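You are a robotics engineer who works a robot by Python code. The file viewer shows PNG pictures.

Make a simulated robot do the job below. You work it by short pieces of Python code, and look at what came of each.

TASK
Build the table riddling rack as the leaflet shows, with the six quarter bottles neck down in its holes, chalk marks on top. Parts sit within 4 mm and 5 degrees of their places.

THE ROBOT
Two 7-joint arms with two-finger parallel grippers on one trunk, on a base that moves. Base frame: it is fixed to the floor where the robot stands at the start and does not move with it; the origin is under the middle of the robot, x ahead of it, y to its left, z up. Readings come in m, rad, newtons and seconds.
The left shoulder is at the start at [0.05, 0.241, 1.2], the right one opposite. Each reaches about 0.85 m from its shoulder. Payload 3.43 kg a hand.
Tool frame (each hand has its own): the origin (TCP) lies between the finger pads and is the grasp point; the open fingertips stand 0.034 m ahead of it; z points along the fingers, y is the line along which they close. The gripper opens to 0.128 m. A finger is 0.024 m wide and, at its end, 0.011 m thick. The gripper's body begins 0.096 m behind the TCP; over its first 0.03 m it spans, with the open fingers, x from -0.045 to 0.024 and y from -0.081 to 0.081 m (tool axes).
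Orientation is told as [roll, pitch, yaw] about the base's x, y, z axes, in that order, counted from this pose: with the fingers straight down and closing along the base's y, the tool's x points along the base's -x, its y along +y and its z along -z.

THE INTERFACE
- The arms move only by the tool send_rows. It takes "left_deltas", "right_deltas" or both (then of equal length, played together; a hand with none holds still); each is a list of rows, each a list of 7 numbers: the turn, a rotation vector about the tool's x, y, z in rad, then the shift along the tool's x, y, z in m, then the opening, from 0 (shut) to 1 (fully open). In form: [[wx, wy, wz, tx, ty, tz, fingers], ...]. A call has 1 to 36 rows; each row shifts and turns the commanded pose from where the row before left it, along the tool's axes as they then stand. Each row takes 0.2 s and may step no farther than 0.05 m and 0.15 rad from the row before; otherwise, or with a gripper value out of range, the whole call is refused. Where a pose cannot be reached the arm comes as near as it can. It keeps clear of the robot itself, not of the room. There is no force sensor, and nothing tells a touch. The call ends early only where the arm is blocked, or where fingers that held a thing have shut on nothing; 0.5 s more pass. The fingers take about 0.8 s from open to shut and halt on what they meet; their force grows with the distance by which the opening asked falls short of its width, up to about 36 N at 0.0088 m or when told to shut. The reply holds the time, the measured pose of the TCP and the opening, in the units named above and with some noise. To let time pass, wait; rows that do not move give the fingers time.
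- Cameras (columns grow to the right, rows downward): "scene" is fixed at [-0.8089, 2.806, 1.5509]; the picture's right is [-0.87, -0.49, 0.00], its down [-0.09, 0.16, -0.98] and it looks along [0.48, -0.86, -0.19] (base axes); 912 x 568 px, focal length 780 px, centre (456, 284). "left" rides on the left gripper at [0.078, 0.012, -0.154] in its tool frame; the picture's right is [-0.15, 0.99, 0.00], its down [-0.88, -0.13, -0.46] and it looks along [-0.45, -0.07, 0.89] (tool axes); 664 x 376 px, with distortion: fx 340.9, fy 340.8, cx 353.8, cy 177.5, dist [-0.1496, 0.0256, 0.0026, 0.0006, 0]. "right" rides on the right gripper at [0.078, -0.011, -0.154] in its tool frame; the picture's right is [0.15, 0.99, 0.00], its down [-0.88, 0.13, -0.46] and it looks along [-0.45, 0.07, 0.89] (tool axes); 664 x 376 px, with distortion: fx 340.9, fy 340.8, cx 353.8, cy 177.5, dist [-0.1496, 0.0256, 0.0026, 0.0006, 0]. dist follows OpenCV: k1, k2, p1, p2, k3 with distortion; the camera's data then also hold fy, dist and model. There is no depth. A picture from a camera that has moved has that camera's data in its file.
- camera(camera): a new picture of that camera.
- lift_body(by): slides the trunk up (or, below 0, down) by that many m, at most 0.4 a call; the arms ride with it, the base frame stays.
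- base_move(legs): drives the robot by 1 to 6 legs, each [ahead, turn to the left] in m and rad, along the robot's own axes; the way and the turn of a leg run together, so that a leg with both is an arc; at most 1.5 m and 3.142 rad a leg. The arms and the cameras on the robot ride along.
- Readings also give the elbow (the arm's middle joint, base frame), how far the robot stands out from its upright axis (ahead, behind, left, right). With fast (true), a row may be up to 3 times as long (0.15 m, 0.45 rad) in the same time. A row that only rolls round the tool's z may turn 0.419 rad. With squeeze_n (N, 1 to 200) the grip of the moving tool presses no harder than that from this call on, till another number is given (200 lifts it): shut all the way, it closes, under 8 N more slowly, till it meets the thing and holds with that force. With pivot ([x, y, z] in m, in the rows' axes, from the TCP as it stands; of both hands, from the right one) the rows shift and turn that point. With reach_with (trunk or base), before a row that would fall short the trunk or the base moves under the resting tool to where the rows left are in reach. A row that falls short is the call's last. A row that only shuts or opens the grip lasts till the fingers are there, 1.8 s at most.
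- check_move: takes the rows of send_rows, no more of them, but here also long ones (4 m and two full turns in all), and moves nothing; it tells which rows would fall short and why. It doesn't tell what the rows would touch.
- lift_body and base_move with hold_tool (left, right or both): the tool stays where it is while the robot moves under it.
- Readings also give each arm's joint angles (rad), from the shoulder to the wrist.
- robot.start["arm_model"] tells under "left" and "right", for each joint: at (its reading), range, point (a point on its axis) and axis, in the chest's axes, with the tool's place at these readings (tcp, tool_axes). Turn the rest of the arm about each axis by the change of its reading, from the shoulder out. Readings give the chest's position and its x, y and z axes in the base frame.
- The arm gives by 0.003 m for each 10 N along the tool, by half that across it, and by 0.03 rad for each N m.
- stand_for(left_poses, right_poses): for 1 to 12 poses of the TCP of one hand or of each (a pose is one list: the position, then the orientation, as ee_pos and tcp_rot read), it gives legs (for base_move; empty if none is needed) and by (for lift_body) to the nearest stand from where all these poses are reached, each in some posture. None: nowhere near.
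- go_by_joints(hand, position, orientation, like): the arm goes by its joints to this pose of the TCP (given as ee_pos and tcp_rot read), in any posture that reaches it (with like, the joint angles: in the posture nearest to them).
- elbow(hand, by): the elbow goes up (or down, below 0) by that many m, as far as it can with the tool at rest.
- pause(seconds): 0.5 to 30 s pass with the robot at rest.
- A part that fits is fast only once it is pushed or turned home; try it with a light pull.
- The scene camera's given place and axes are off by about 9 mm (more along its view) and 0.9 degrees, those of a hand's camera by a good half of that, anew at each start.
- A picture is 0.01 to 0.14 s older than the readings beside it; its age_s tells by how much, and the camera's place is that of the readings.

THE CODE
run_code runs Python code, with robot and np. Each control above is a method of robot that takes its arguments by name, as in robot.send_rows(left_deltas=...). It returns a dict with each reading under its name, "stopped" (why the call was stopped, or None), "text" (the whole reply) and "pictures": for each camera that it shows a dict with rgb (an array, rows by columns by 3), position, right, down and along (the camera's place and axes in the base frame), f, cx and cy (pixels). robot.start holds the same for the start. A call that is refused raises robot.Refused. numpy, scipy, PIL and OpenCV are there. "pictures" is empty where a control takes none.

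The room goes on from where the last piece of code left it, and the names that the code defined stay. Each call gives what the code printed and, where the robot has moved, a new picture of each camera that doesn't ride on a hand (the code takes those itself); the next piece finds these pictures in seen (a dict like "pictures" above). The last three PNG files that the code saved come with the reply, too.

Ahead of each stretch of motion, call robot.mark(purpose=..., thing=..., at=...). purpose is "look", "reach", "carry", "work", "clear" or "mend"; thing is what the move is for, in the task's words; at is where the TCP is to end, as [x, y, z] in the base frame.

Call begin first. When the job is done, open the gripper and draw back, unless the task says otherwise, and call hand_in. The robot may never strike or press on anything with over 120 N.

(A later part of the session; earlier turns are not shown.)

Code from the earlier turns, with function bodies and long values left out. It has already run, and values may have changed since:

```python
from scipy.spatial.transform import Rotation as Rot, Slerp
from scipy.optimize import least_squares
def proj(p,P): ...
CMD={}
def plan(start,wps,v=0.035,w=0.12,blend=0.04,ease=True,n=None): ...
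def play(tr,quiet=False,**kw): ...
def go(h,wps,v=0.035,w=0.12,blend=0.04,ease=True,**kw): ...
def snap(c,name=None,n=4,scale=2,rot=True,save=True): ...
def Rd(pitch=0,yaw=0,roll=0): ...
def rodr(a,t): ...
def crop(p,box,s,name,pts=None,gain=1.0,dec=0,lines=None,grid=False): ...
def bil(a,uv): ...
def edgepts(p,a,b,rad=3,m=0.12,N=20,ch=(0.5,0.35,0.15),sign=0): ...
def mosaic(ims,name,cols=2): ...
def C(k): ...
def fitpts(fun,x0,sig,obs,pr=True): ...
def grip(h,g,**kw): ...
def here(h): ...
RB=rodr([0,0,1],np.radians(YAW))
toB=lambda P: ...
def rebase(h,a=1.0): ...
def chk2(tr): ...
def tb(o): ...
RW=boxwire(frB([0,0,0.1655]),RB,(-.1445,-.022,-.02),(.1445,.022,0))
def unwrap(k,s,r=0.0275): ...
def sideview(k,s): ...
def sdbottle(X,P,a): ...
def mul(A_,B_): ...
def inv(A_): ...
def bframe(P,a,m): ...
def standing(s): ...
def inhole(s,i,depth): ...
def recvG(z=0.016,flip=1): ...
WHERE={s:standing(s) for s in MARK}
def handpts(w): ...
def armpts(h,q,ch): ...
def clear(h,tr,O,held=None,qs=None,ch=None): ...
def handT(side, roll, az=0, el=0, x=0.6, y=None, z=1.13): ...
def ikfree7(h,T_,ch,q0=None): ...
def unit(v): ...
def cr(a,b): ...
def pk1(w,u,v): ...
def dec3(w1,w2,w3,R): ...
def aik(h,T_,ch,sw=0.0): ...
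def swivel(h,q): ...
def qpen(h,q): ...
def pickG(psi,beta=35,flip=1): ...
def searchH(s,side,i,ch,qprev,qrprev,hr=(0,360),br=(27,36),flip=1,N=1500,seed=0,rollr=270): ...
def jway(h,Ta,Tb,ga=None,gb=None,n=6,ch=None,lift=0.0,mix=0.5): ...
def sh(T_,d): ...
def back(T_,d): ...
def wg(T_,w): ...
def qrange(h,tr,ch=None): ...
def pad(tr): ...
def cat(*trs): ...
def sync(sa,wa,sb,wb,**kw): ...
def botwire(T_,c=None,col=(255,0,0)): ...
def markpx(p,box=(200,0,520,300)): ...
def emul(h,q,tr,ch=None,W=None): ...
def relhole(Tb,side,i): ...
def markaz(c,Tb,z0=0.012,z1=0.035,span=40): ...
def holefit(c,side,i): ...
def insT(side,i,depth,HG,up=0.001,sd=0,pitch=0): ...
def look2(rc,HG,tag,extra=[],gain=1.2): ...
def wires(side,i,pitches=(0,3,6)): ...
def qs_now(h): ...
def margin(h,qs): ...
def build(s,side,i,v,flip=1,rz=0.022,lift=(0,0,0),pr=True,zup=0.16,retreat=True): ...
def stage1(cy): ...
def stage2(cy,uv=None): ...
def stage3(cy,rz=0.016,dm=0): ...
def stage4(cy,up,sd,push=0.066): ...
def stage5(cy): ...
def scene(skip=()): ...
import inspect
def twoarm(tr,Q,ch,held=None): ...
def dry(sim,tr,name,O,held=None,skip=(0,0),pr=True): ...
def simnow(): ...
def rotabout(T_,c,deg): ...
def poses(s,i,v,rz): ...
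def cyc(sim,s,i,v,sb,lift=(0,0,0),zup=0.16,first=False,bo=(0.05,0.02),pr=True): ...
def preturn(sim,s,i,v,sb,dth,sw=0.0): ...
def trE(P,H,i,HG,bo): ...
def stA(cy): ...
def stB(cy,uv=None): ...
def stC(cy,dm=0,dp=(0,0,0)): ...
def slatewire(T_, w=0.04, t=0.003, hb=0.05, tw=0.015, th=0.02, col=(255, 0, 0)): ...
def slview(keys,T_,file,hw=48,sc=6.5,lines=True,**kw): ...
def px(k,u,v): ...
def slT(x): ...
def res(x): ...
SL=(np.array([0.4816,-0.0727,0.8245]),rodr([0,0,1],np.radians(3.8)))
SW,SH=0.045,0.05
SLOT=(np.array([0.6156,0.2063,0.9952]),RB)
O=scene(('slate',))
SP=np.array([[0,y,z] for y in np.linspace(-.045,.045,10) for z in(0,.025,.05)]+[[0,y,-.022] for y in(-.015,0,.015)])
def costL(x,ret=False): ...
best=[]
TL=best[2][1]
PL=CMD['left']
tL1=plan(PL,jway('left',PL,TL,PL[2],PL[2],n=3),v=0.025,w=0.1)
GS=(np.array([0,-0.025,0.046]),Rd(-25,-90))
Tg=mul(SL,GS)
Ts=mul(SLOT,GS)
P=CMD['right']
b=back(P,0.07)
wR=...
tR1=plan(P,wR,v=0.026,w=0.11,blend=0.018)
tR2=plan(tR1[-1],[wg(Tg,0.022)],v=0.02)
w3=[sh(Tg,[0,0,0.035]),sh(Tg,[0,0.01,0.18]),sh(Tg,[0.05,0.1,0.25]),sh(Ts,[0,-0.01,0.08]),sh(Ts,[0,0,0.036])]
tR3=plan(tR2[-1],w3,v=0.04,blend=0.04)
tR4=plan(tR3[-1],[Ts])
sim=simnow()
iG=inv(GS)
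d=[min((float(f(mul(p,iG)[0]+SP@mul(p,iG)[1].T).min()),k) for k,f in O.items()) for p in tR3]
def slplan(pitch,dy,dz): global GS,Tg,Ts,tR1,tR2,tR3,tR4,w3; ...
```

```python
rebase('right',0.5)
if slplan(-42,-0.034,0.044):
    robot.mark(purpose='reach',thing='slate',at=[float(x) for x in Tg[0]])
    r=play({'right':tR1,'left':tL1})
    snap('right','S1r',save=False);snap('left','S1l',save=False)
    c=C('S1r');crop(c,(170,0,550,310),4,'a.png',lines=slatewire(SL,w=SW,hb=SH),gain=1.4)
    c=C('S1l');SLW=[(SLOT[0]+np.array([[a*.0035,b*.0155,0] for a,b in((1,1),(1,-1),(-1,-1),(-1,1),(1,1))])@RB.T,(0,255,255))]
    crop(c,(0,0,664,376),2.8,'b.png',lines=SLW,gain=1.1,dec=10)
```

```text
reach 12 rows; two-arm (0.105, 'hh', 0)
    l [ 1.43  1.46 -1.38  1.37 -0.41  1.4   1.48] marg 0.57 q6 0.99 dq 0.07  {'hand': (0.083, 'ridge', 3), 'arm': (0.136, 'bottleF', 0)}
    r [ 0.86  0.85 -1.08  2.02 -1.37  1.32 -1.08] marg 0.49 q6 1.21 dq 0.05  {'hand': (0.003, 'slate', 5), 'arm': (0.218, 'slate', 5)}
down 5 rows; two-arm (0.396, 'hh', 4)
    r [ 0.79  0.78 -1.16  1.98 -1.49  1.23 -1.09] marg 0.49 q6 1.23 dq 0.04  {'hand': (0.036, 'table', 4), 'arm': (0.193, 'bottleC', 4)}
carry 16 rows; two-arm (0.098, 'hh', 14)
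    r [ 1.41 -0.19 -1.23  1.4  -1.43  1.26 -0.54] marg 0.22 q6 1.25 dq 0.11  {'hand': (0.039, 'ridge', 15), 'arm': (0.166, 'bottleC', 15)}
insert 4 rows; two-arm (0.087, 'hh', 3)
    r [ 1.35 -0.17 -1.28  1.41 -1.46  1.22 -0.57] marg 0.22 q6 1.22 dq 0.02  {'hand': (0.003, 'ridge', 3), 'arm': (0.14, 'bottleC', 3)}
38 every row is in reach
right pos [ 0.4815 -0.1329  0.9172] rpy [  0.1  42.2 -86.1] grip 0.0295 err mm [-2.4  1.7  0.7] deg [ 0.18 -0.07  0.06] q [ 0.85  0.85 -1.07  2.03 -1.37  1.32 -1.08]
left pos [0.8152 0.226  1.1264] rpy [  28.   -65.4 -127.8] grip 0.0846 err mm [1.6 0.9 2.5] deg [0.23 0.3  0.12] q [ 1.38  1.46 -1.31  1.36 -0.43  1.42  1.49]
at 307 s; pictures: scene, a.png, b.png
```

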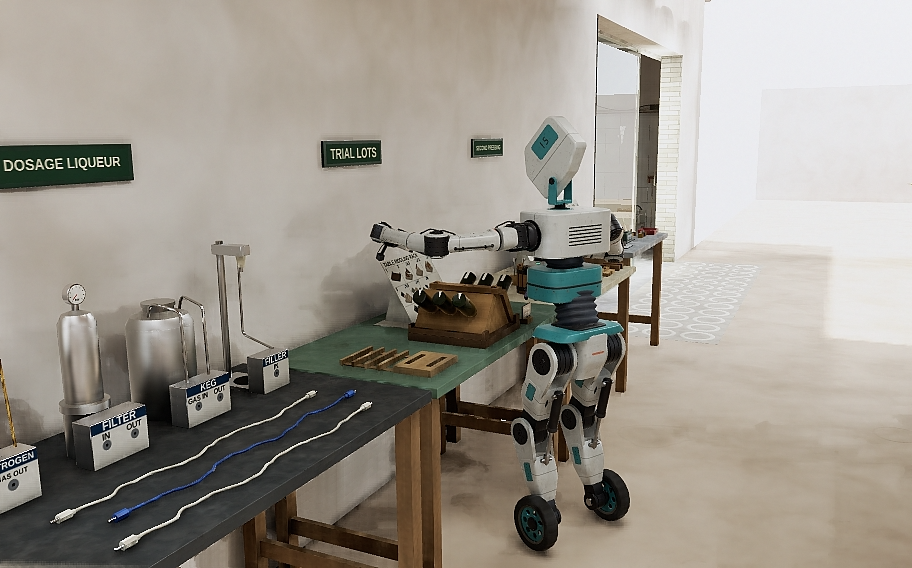

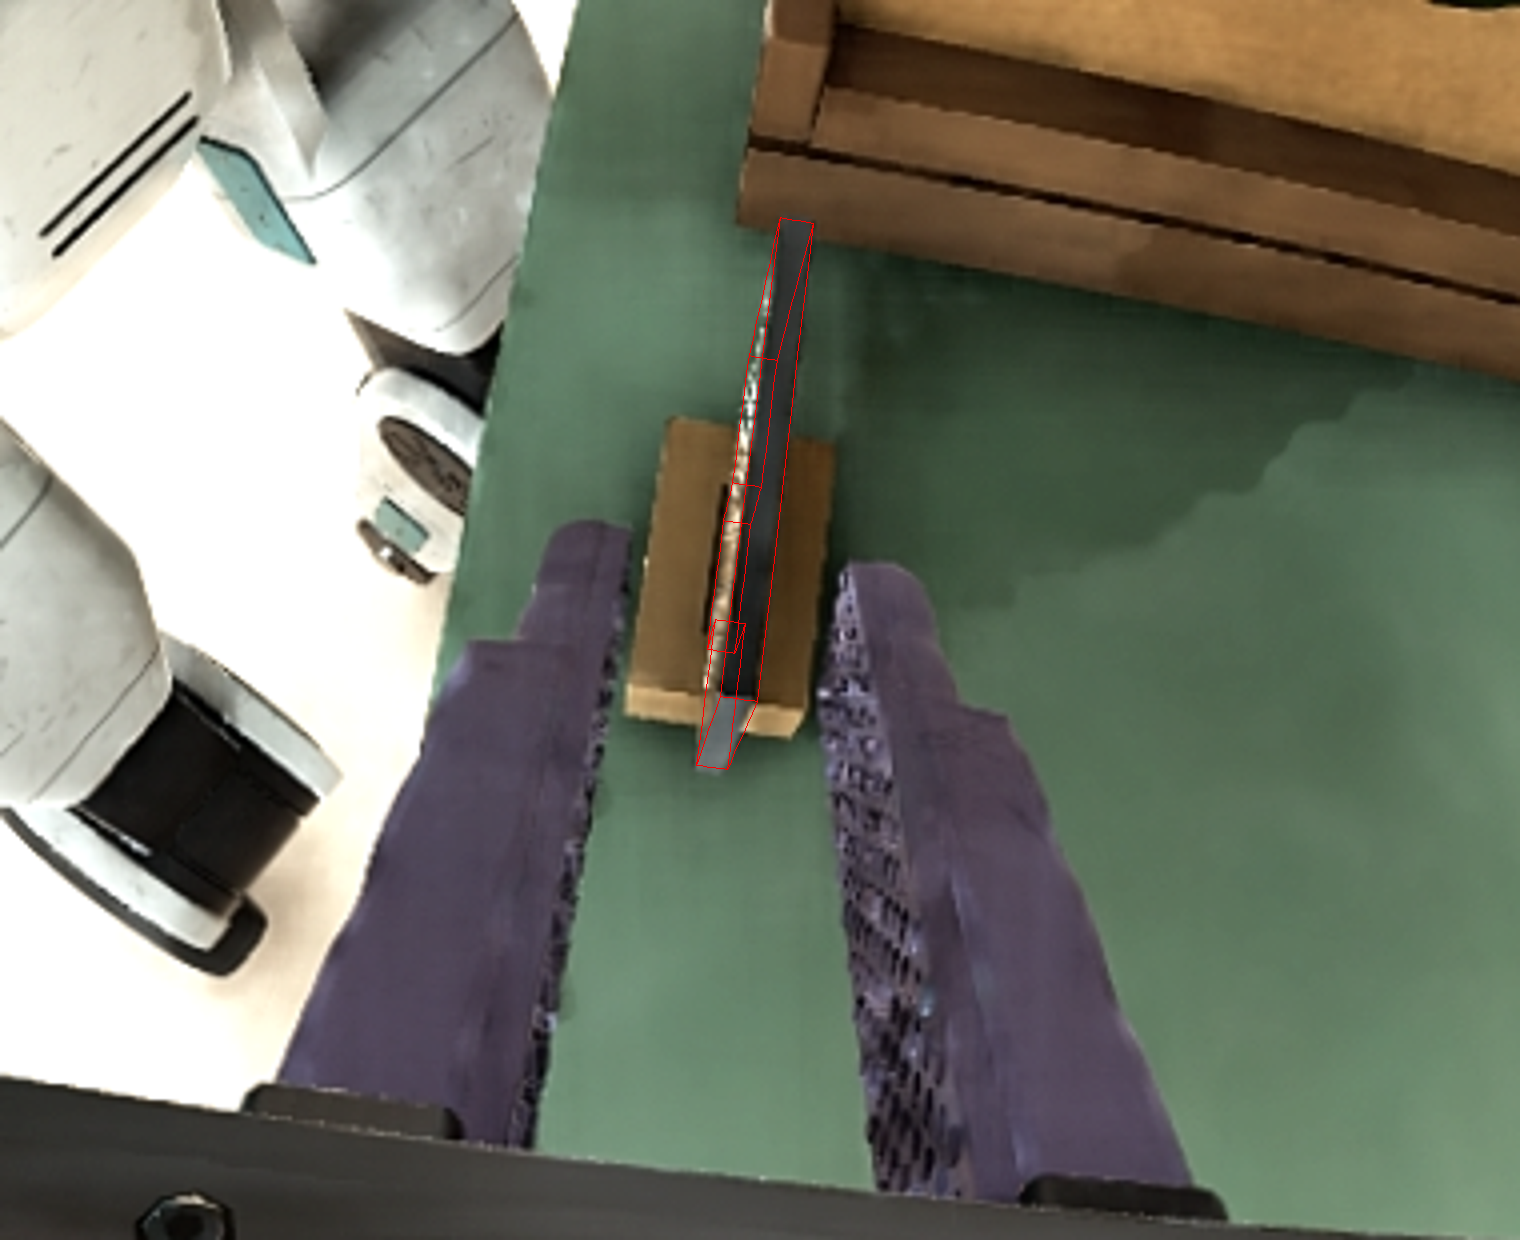

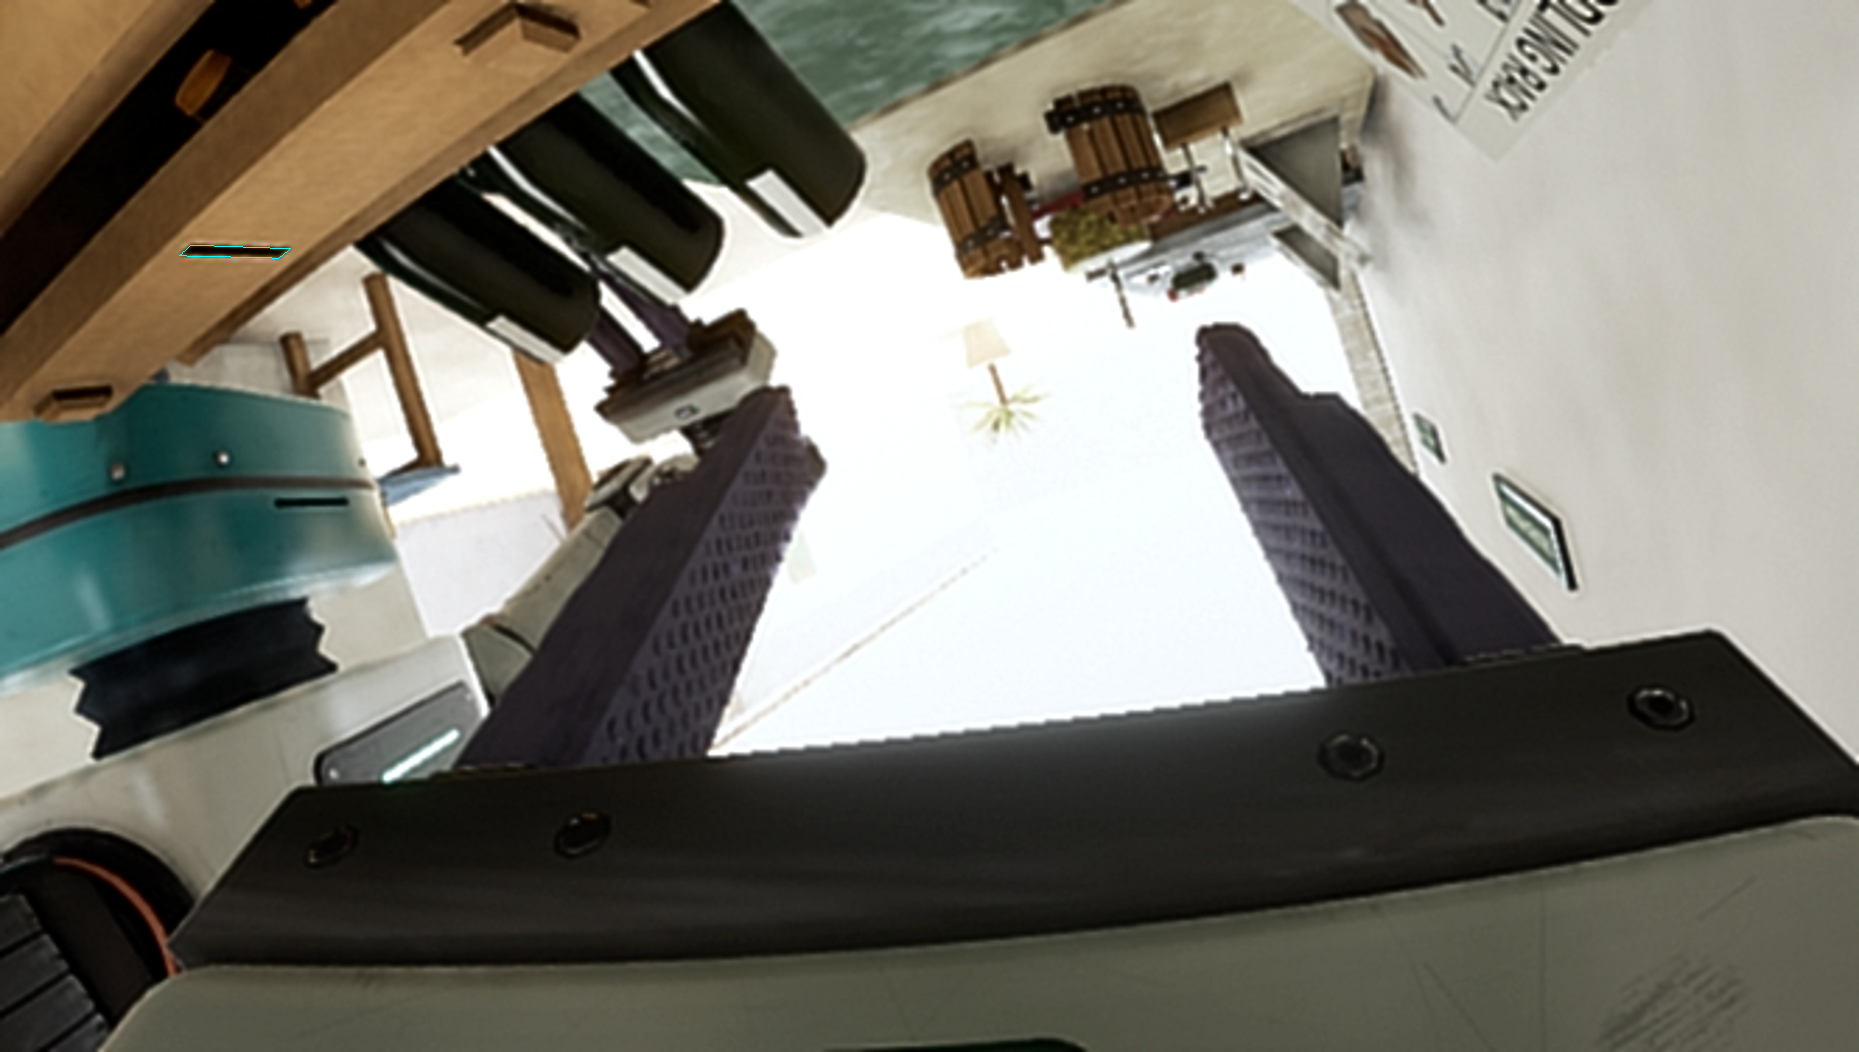

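```python
SL=(np.array([0.4813,-0.0728,0.8243]),SL[1]);Tg=mul(SL,GS)
rebase('right',0.6)
r=go('right',[wg(Tg,0.02)],v=0.02)
e=mul(inv(SL),here('right'))[0]-GS[0];print('err',e)
if not r['stopped'] and abs(e[0])<0.0016:
    r=grip('right',0)
snap('right','S2r',save=False);c=C('S2r');GSa=mul(inv(SL),(c['tcp'],c['R']));print(GSa[0],np.degrees(Rot.from_matrix(GSa[1]@GS[1].T).as_rotvec()))
crop(c,(250,0,470,250),5,'a.png',lines=slatewire(SL,w=SW,hb=SH),gain=1.5)
```

```text
right pos [ 0.4841 -0.1049  0.8678] rpy [ -0.3  42.1 -86.3] grip 0.0203 err mm [ 0.5  1.8 -0.5] deg [0.04 0.22 0.05] q [ 0.78  0.78 -1.15  1.99 -1.5   1.24 -1.08]
err [-0.0001  0.0015 -0.0007]
right pos [ 0.4837 -0.1056  0.8683] rpy [ -0.3  42.1 -86.3] grip 0.0054 err mm [ 0.1  1.1 -0. ] deg [0.04 0.22 0.05] q [ 0.78  0.78 -1.15  1.99 -1.5   1.24 -1.09]
[ 0.     -0.0333  0.0437] [ 0.0457  0.157  -0.0073]
at 309 s; pictures: scene, a.png
```

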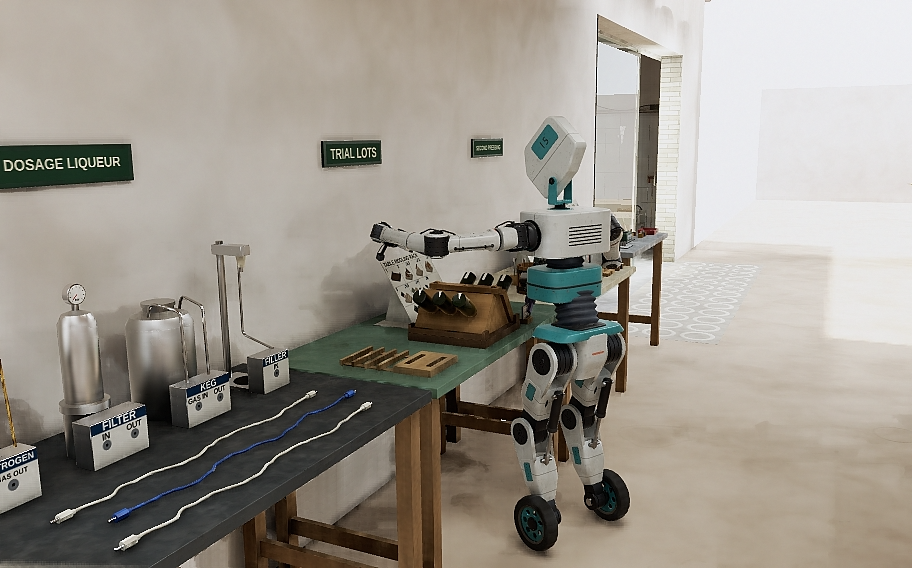

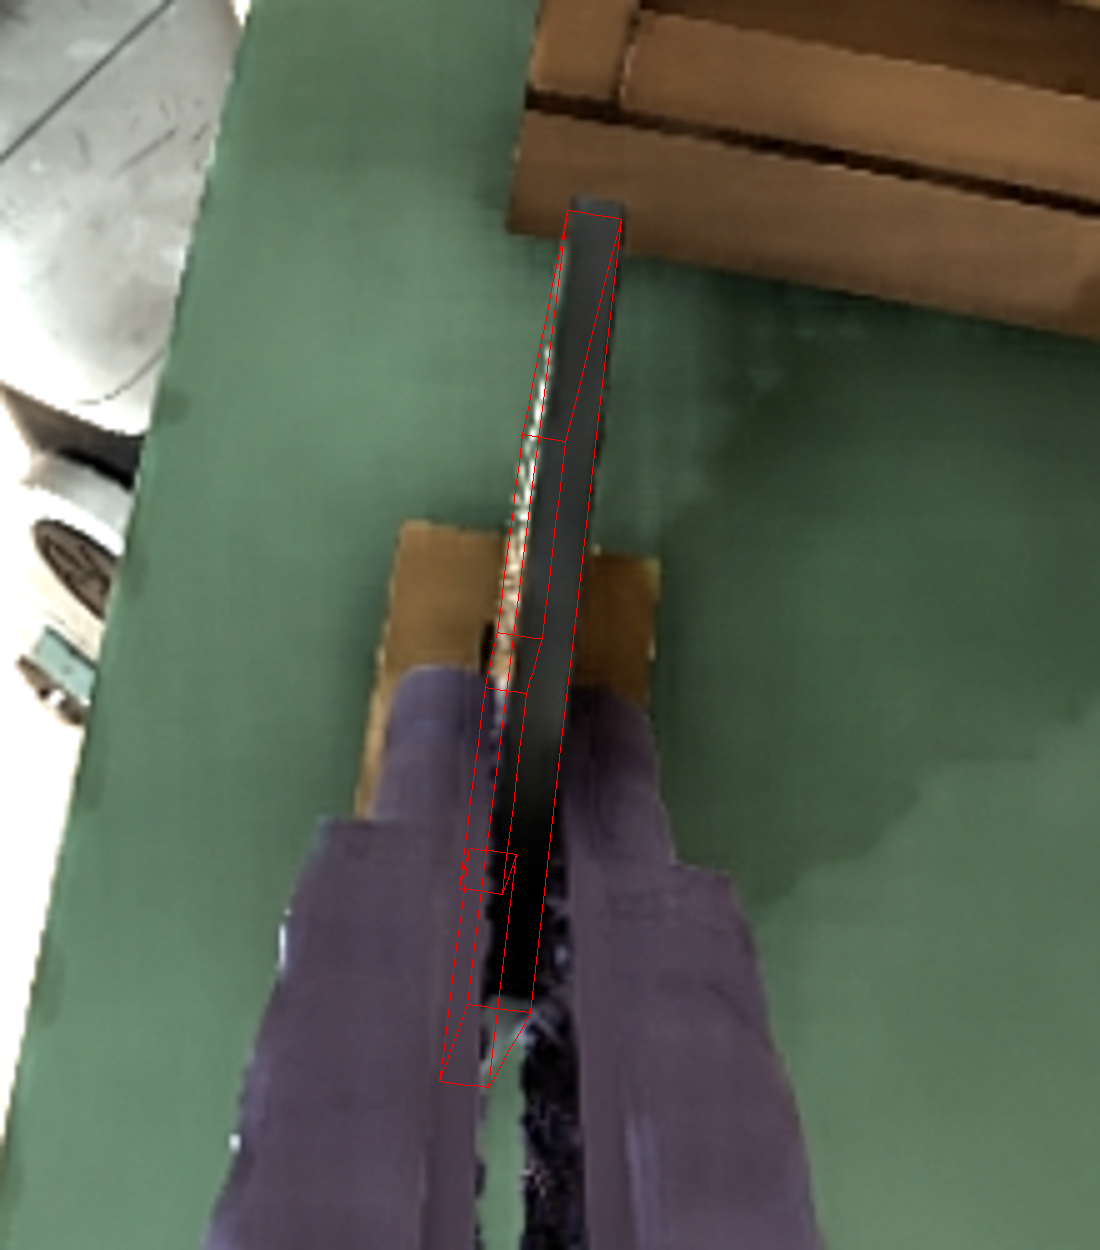

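```python
GS=(np.array([0,-0.034,0.0437]),GS[1]);Ts=mul(SLOT,GS);T0_=(CMD['right'][0].copy(),CMD['right'][1])
t_a=plan(CMD['right'],[sh(T0_,[0,0,0.03])],v=0.01,ease=False,n=3)
t_a[0][0]=T0_[0]+[0,0,0.005];t_a[1][0]=T0_[0]+[0,0,0.016]
w3=[sh(T0_,[0,0.005,0.19]),sh(T0_,[0.06,0.1,0.255]),sh(Ts,[0,-0.012,0.085]),sh(Ts,[0,0,0.036])]
tr=t_a+plan(t_a[-1],w3,v=0.036,blend=0.04)
if chk2({'right':tr}):
    robot.mark(purpose='carry',thing='slate',at=[float(x) for x in Ts[0]])
    r=play({'right':tr})
def slook(tag,th=0.02):
    snap('right',tag+'r',save=False);snap('left',tag+'l',save=False);a,b=C(tag+'r'),C(tag+'l');T_=mul((a['tcp'],a['R']),inv(GS));rel=mul(inv(SLOT),T_)
    print('shoulder mm',(rel[0]*1000).round(1),'tab end',((rel[0]+rel[1]@[0,0,-th])*1000).round(1),np.degrees(Rot.from_matrix(rel[1]).as_rotvec()).round(2))
    Ls=slatewire(T_,w=SW,hb=SH,th=th)+SLW
    mosaic([crop(a,(290,20,420,220),6,None,gain=1.4),crop(a,(290,20,420,220),6,None,lines=Ls,gain=1.4)],'a.png')
    mosaic([crop(b,(15,60,160,215),6.5,None,gain=1.4,dec=10),crop(b,(15,60,160,215),6.5,None,lines=Ls,gain=1.4,dec=10)],'b.png');return rel
rel=slook('S3')
```

```text
20 every row is in reach
right pos [0.6201 0.1743 1.0747] rpy [  0.   42.  -86.5] grip 0.0049 err mm [ 2.4  1.9 -0.2] deg [-0.   -0.    0.07] q [ 1.42 -0.19 -1.24  1.38 -1.42  1.26 -0.55]
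shoulder mm [ 2.3  1.  36.1] tab end [ 2.3  0.9 16.1] [-0.02  0.    0.07]
at 314 s; pictures: scene, a.png, b.png
```

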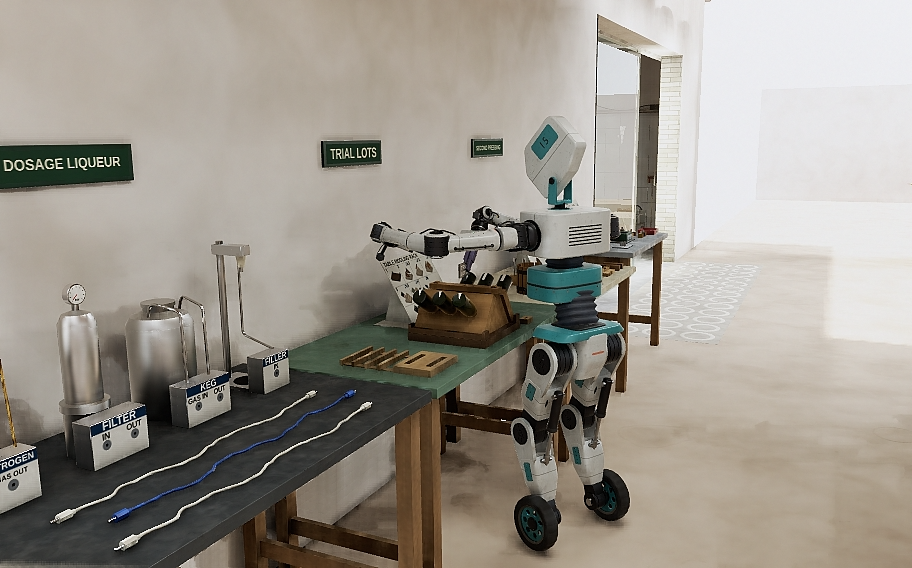

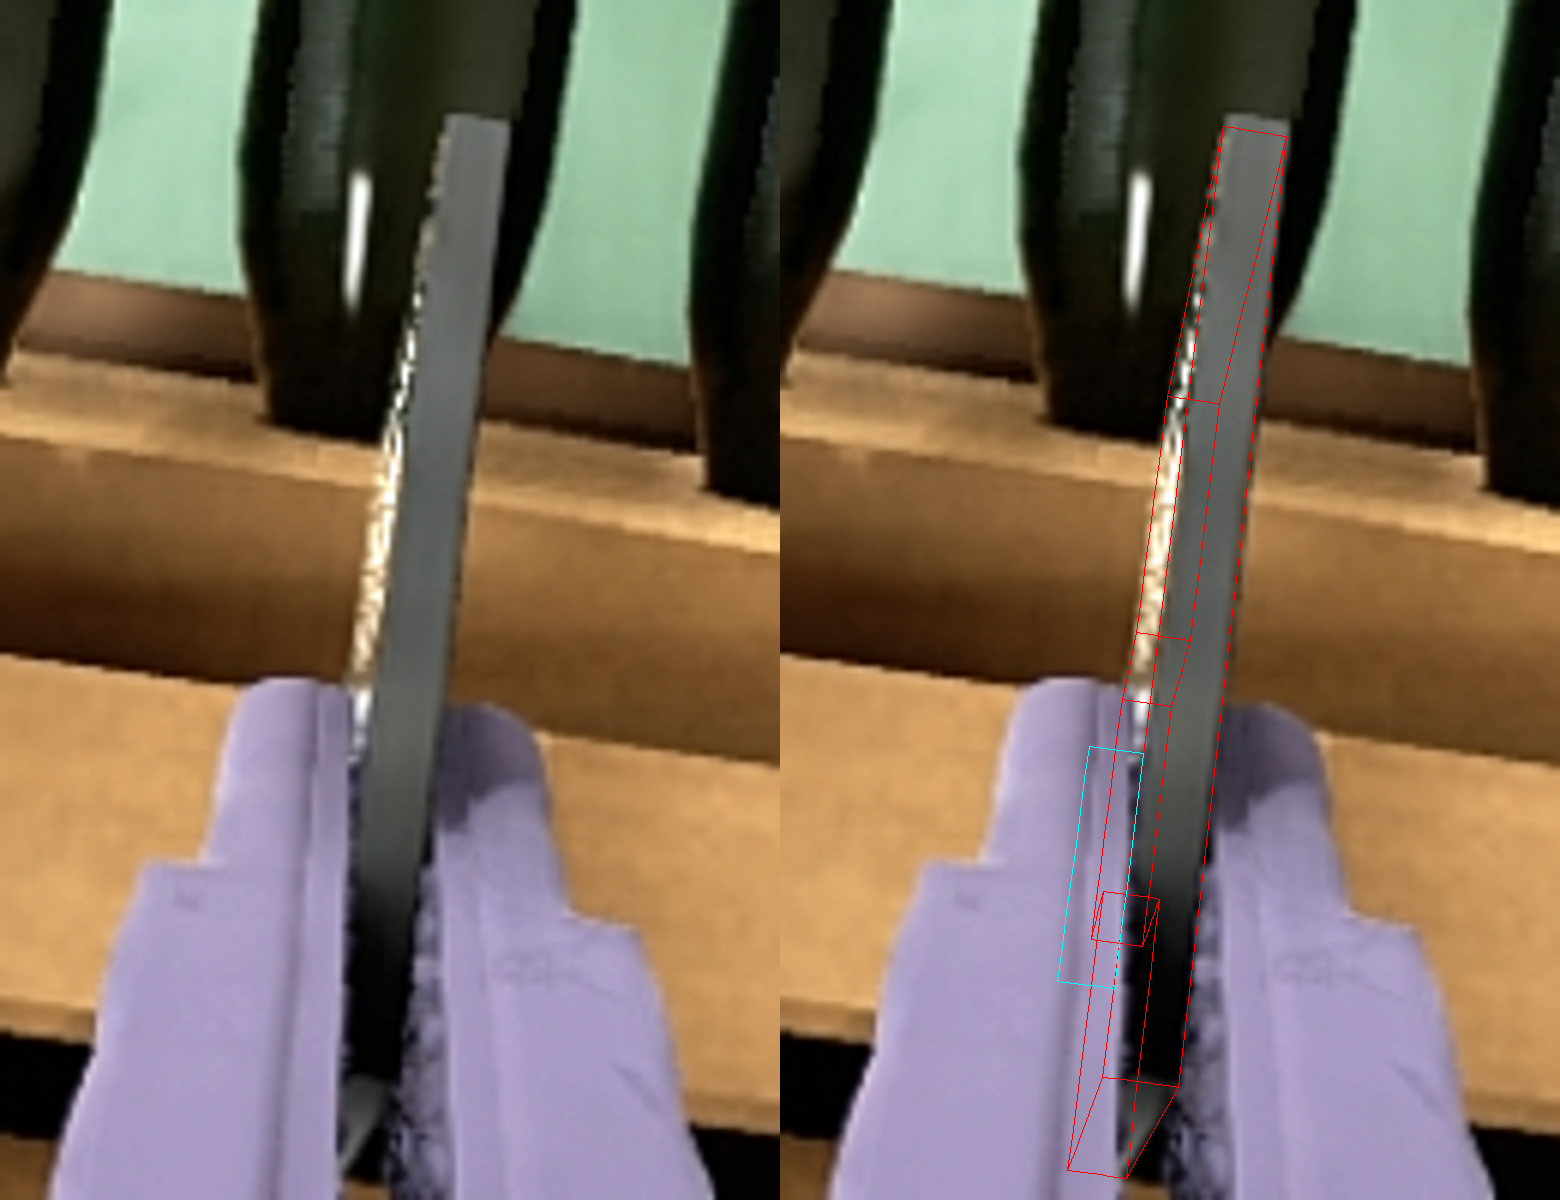

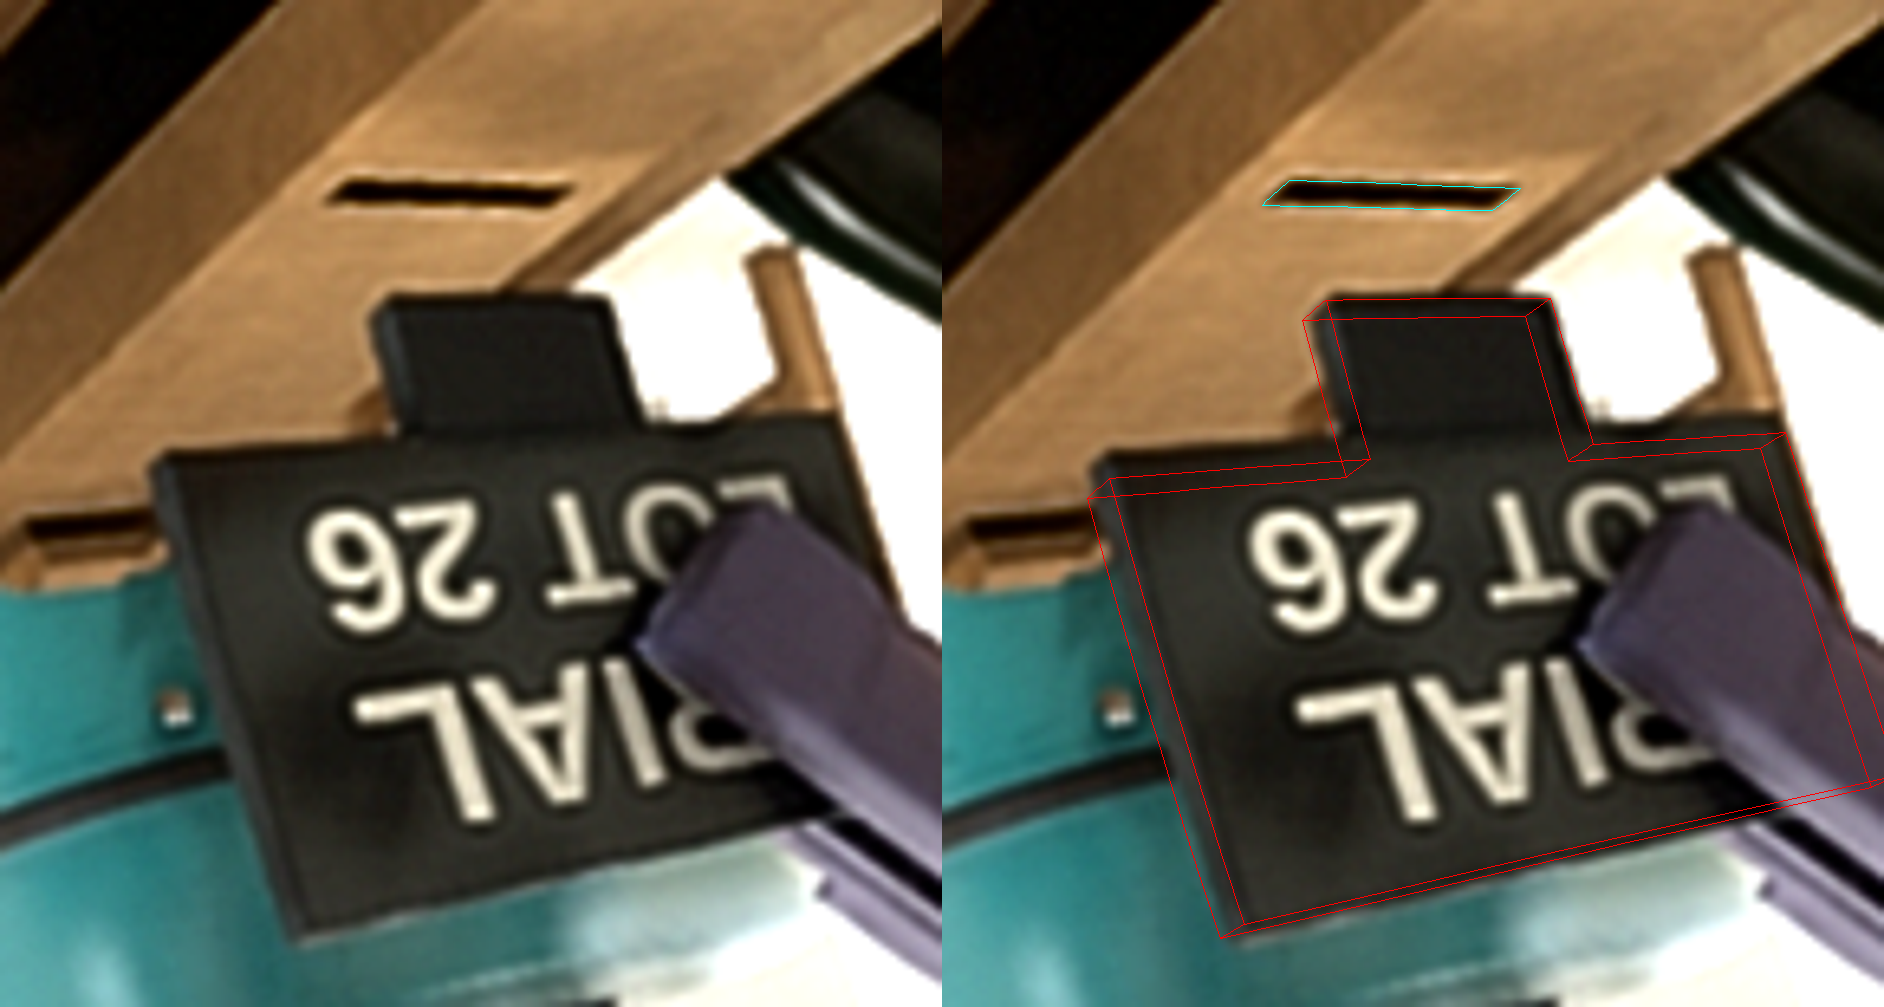

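```python
snap('right','S4r',n=6,save=False);snap('left','S4l',n=6,save=False);a,b=C('S4r'),C('S4l')
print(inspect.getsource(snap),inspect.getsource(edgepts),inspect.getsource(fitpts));print(type(RW));
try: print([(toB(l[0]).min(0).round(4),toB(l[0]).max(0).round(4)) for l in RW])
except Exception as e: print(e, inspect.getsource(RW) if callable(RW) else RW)
T_=mul((a['tcp'],a['R']),inv(GS));print(mul(inv(SLOT),T_)[0])
crop(a,(0,0,664,376),2.9,'a.png',lines=RW if isinstance(RW,list) else [],gain=1.2)
```

```text
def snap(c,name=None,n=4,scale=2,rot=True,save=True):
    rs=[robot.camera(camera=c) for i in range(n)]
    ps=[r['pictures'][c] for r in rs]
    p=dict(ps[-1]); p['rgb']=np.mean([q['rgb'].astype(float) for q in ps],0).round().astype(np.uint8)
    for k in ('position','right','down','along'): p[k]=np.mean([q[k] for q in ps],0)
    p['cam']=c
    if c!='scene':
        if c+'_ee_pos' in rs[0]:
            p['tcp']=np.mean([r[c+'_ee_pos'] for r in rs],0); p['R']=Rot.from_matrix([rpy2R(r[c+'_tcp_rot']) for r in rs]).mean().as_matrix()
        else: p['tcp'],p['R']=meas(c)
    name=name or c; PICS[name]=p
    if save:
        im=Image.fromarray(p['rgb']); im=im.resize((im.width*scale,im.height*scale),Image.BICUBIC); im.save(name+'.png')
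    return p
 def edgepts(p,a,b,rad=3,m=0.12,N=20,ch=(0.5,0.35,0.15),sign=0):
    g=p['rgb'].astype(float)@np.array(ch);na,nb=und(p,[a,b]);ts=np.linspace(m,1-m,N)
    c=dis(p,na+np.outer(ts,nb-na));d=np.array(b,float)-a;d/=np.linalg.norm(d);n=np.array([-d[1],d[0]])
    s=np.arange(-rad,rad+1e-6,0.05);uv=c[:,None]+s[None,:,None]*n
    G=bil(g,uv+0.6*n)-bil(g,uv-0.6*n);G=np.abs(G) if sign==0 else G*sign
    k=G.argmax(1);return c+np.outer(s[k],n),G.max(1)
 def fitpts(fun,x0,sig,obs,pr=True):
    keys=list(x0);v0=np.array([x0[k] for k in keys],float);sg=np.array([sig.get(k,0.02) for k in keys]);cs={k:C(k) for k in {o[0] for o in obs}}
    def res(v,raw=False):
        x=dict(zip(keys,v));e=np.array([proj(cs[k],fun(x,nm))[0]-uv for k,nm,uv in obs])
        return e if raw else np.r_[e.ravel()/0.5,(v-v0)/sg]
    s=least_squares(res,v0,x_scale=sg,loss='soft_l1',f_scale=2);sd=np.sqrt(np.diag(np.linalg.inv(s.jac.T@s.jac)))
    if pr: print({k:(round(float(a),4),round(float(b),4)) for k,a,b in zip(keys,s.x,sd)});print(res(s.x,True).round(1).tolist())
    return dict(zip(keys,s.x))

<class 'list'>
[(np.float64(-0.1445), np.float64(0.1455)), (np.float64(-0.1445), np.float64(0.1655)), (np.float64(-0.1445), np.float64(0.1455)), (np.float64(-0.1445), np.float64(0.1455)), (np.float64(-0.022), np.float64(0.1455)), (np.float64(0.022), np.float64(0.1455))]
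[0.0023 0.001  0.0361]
at 314 s; pictures: a.png
```

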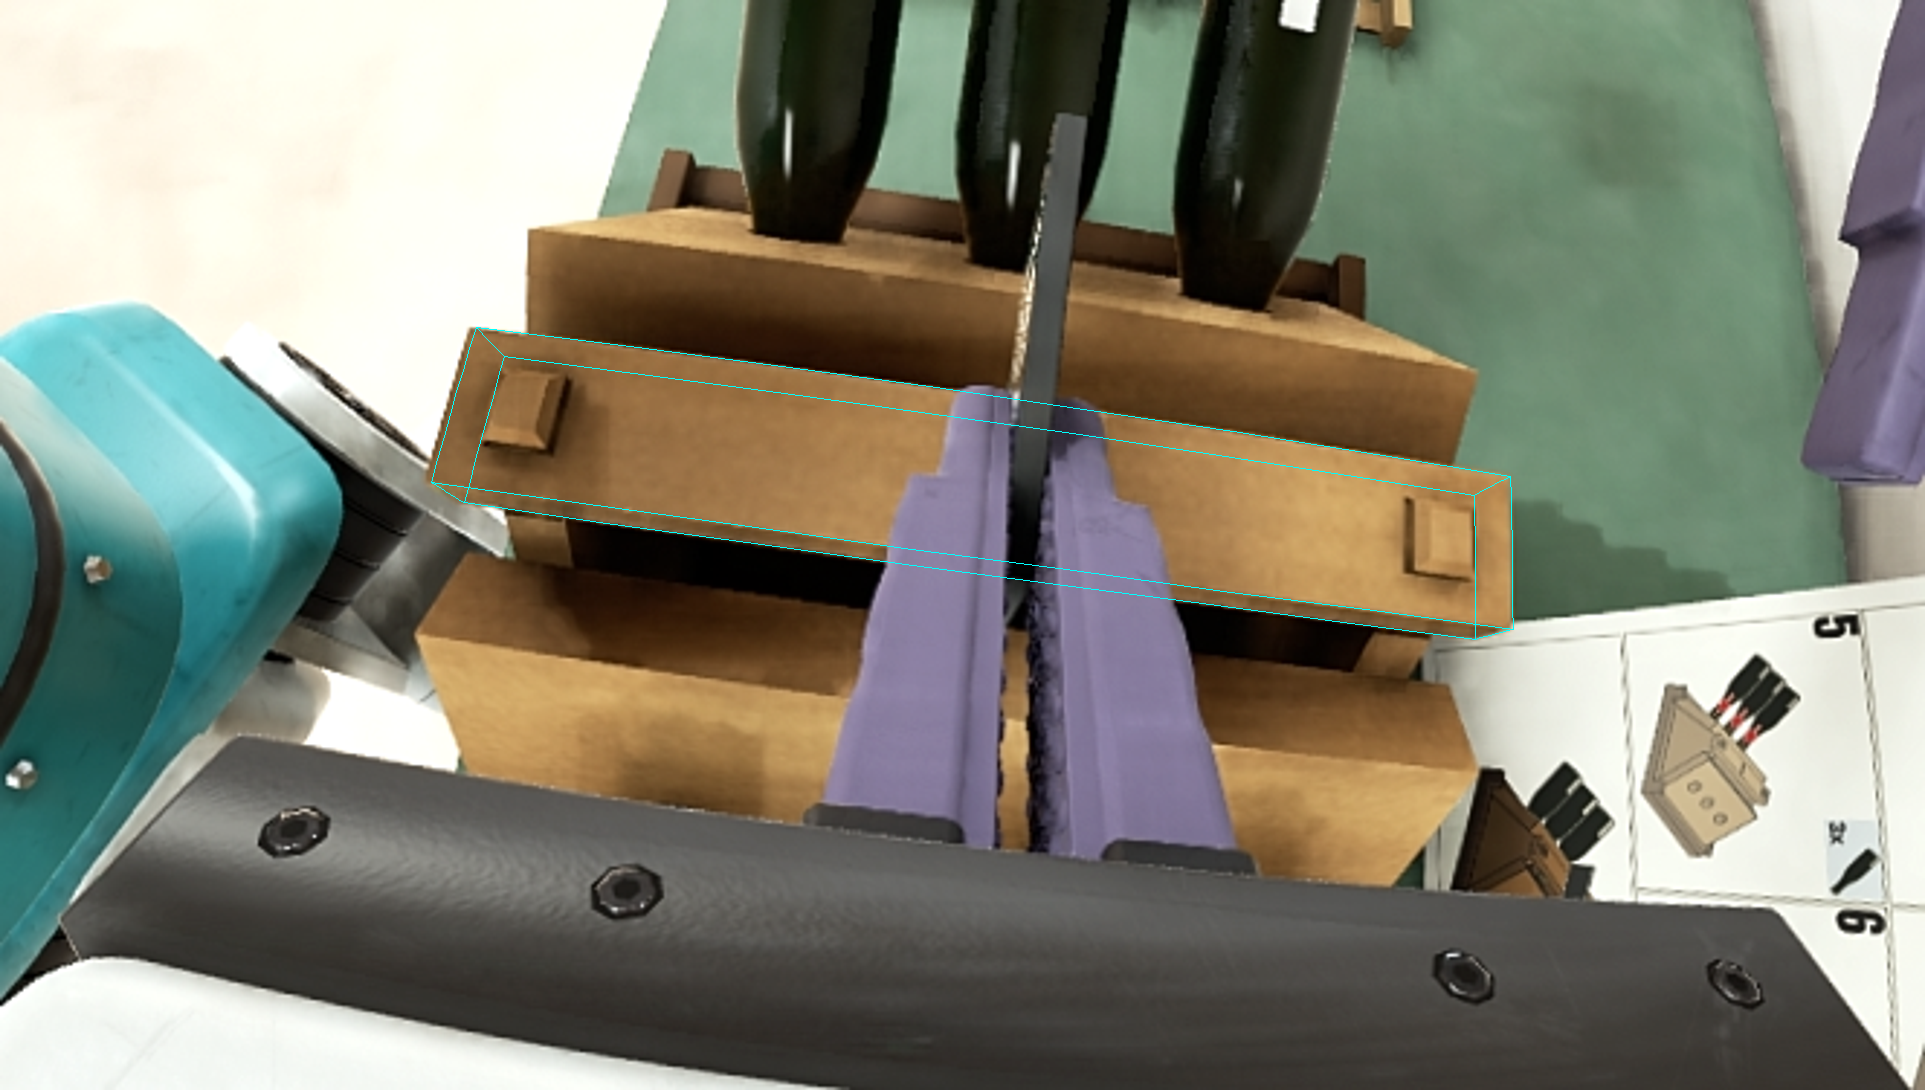

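```python
NAMES=['x','y','z','rx','ry','rz','w','hb','th','tw','t','lx','ly','lz','Rx','Ry','Rz','Ryaw','L','W','sw','st','bl','br']
def sledges(p,use):
    Rm=Rot.from_rotvec([p['rx'],p['ry'],p['rz']]).as_matrix();o=np.array([p['x'],p['y'],p['z']]);w,hb,th,tw,t=[p[k] for k in('w','hb','th','tw','t')];E=[]
    S=lambda *q:o+Rm@np.array(q);cS=S(0,0,.02);cT=S(0,0,-.008);L,W,sw,st=p['L'],p['W'],p['sw'],p['st'];Z0=np.zeros(3);A=lambda *q:np.array(q,float)
    E+=[('r',A(L,-.015,0),A(L,.015,0),None),('r',A(-L,-.01,0),A(-L,.018,0),None),('r',A(.05,W,0),A(.11,W,0),None),('r',A(-.05,W,0),A(-.11,W,0),None),('r',A(.05,-W,-.02),A(.10,-W,-.02),None),('r',A(-.05,-W,-.02),A(-.10,-W,-.02),None)]
    E+=[('r',S(t,0.0,hb),S(t,.04,hb),None),('r',S(-t,0.0,hb),S(-t,.04,hb),None),('r',S(-.0015,w,hb),S(.0015,w,hb),None),('r',S(-.001,-w,hb),S(.0015,-w,hb),None)]
    if 'slot' in use: E+=[('s',A(st,-.011,0),A(st,.011,0),Z0),('s',A(-st,-.011,0),A(-st,.011,0),Z0),('s',A(-.001,sw,0),A(.001,sw,0),Z0),('s',A(-.001,-sw,0),A(.001,-sw,0),Z0)]
    if 'tab' in use: E+=[('l',S(t,-.011,-th),S(t,.011,-th),cT),('l',S(t,-tw,-.004),S(t,-tw,-.013),cT),('l',S(-t,tw,-.006),S(-t,tw,-.014),cT)]
    E+=[('l',S(t,.025,0),S(t,.04,0),cS),('l',S(t,-.03,0),S(t,-.041,0),cS),('l',S(t,-w,.003),S(t,-w,.02),cS),('l',S(-t,w,.003),S(-t,w,.045),cS),('l',S(-t,.04,hb),S(-t,-.02,hb),cS)]
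    out=[]
    for k,a_,b_,c_ in E:
        sft=np.array([p['Rx'],p['Ry'],p['Rz']]) if k=='r' else np.array([p['lx'],p['ly'],p['lz']]);Ry=rodr([0,0,1],p['Ryaw']) if k=='r' else np.eye(3)
        X=np.linspace(a_,b_,6);f=lambda X:SLOT[0]+(X@Ry.T+sft)@RB.T
        out.append((k,f(X),None if c_ is None else f(c_[None])))
    return out
def slfit(tag,use=('slot','tab'),prior=None,sig2={}):
    cs={'r':C(tag+'r'),'l':C(tag+'l'),'s':C('S4l')};a=cs['r'];rel=mul(inv(SLOT),mul((a['tcp'],a['R']),inv(GS)));rv=Rot.from_matrix(rel[1]).as_rotvec()
    p0=dict(zip(NAMES,[*rel[0],*rv,.045,.053,.018,.015,.003,0,0,0,0,0,0,0,.145,.022,.0155,.0035,0,0]));p0.update(prior or {})
    sg=dict(zip(NAMES,[.001,.002,.002,.01,.004,.01,.001,.003,.002,.001,.0002,.001,.001,.001,.001,.001,.001,.01,.001,.001,.001,.0005,.5,.5]));sg.update(sig2)
    v0=np.array([p0[k] for k in NAMES]);sg=np.array([sg[k] for k in NAMES]);v=v0.copy()
    for rad in(3,1.8,1.5):
        ob=[]
        for k,X,c_ in sledges(dict(zip(NAMES,v)),use):
            c=cs[k];uv=proj(c,X);d=unit(uv[-1]-uv[0]);n=np.array([-d[1],d[0]])
            if c_ is not None and (uv.mean(0)-proj(c,c_)[0])@n<0: n=-n
            s=np.arange(-min(rad,1.6 if k=='s' else 9),rad+1e-6,.05);q=uv[:,None]+s[None,:,None]*n
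            G=sum((bil(c['rgb'][...,j].astype(float),q+.6*n)-bil(c['rgb'][...,j].astype(float),q-.6*n))**2 for j in range(3));ob.append((uv+np.outer(s[G.argmax(1)],n),n))
        def res(v,raw=False):
            p=dict(zip(NAMES,v));e=[(proj(cs[k],X)-o[0])@o[1]+(p['bl'] if c_ is not None else 0) for (k,X,c_),o in zip(sledges(p,use),ob)]
            return e if raw else np.r_[np.concatenate(e)/0.5,(v-v0)/sg]
        s_=least_squares(res,v,x_scale=sg,loss='soft_l1',f_scale=1.5);v=s_.x
    sd=np.sqrt(np.diag(np.linalg.inv(s_.jac.T@s_.jac)));p=dict(zip(NAMES,v))
    print('by readings',(rel[0]*1000).round(1));print({k:(round(float(a*1000),1),round(float(b*1000),1)) for k,a,b in zip(NAMES,v,sd)});print([round(float(np.median(e)),1) for e in res(v,True)])
    print('tab end',((np.array([p['x'],p['y'],p['z']])+Rot.from_rotvec([p['rx'],p['ry'],p['rz']]).apply([0,0,-p['th']]))*1000).round(2));return p
GS=(np.array([0,-0.034,0.0464]),GS[1]);SH=0.053
p=slfit('S4')
```

```text
by readings [ 2.3  1.  33.4]
{'x': (3.2, 0.2), 'y': (1.3, 0.2), 'z': (33.4, 0.3), 'rx': (2.5, 2.8), 'ry': (1.7, 3.8), 'rz': (7.9, 4.6), 'w': (45.0, 0.2), 'hb': (54.1, 0.4), 'th': (17.5, 0.2), 'tw': (14.8, 0.2), 't': (3.2, 0.1), 'lx': (-0.1, 0.7), 'ly': (-0.5, 0.5), 'lz': (-0.4, 0.3), 'Rx': (-1.0, 0.1), 'Ry': (-0.2, 0.2), 'Rz': (0.7, 0.7), 'Ryaw': (1.4, 1.1), 'L': (144.9, 0.5), 'W': (22.1, 0.1), 'sw': (16.0, 0.3), 'st': (3.3, 0.4), 'bl': (-329.6, 212.8), 'br': (0.0, 500.0)}
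[0.0, -0.0, 0.1, 0.2, -0.0, -0.1, -0.1, 0.1, 0.1, 0.0, 0.1, -0.0, -0.0, 0.0, -0.0, 0.1, -0.1, 0.1, 0.1, -0.1, 0.3, 0.1]
tab end [ 3.19  1.38 15.89]
at 314 s; pictures: none, as the robot has not moved
```

```python
PR={k:p[k] for k in('w','hb','th','tw','t','lx','ly','lz','L','W','sw','st','bl','Rz')};SG={k:1e-4 for k in('w','hb','th','tw','t','L','W','sw','st')};SG.update(lx=2e-4,ly=2e-4,lz=2e-4,bl=0.1)
def nudge(d,n=3):
    P=CMD['right'];d=RB@np.array(d,float)/1000
    return play({'right':plan(P,[sh(P,d)],n=n,ease=False)})
r=nudge([-3.2,-1.35,-12.5])
rel=slook('S5',th=0.0175);p=slfit('S5',prior=PR,sig2=SG)
```

```text
right pos [0.6159 0.1686 1.0615] rpy [  0.   42.  -86.5] grip 0.0049 err mm [ 1.4 -2.2 -0.9] deg [-0.   -0.    0.07] q [ 1.39 -0.17 -1.26  1.42 -1.44  1.24 -0.55]
shoulder mm [-2.2 -3.  19.9] tab end [-2.2 -3.   2.4] [-0.04  0.01  0.04]
by readings [-2.2 -3.  19.9]
{'x': (-1.1, 0.2), 'y': (-1.8, 0.2), 'z': (20.3, 0.1), 'rx': (-2.6, 2.8), 'ry': (3.9, 4.2), 'rz': (9.9, 4.6), 'w': (45.0, 0.1), 'hb': (54.1, 0.1), 'th': (17.6, 0.1), 'tw': (14.8, 0.1), 't': (3.3, 0.1), 'lx': (-0.1, 0.2), 'ly': (-0.5, 0.1), 'lz': (-0.4, 0.1), 'Rx': (-1.3, 0.1), 'Ry': (-1.3, 0.1), 'Rz': (0.3, 0.2), 'Ryaw': (0.7, 1.1), 'L': (144.9, 0.1), 'W': (22.0, 0.1), 'sw': (16.0, 0.1), 'st': (3.3, 0.1), 'bl': (-336.3, 66.2), 'br': (0.0, 500.0)}
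[-0.0, -0.0, -0.1, 0.2, 0.1, 0.0, -0.0, 0.0, 0.1, -0.0, 0.1, -0.0, -0.1, 0.0, -1.2, 0.5, -0.4, 0.1, 0.5, -0.9, 0.4, 0.3]
tab end [-1.2  -1.86  2.72]
at 315 s; pictures: scene, a.png, b.png
```

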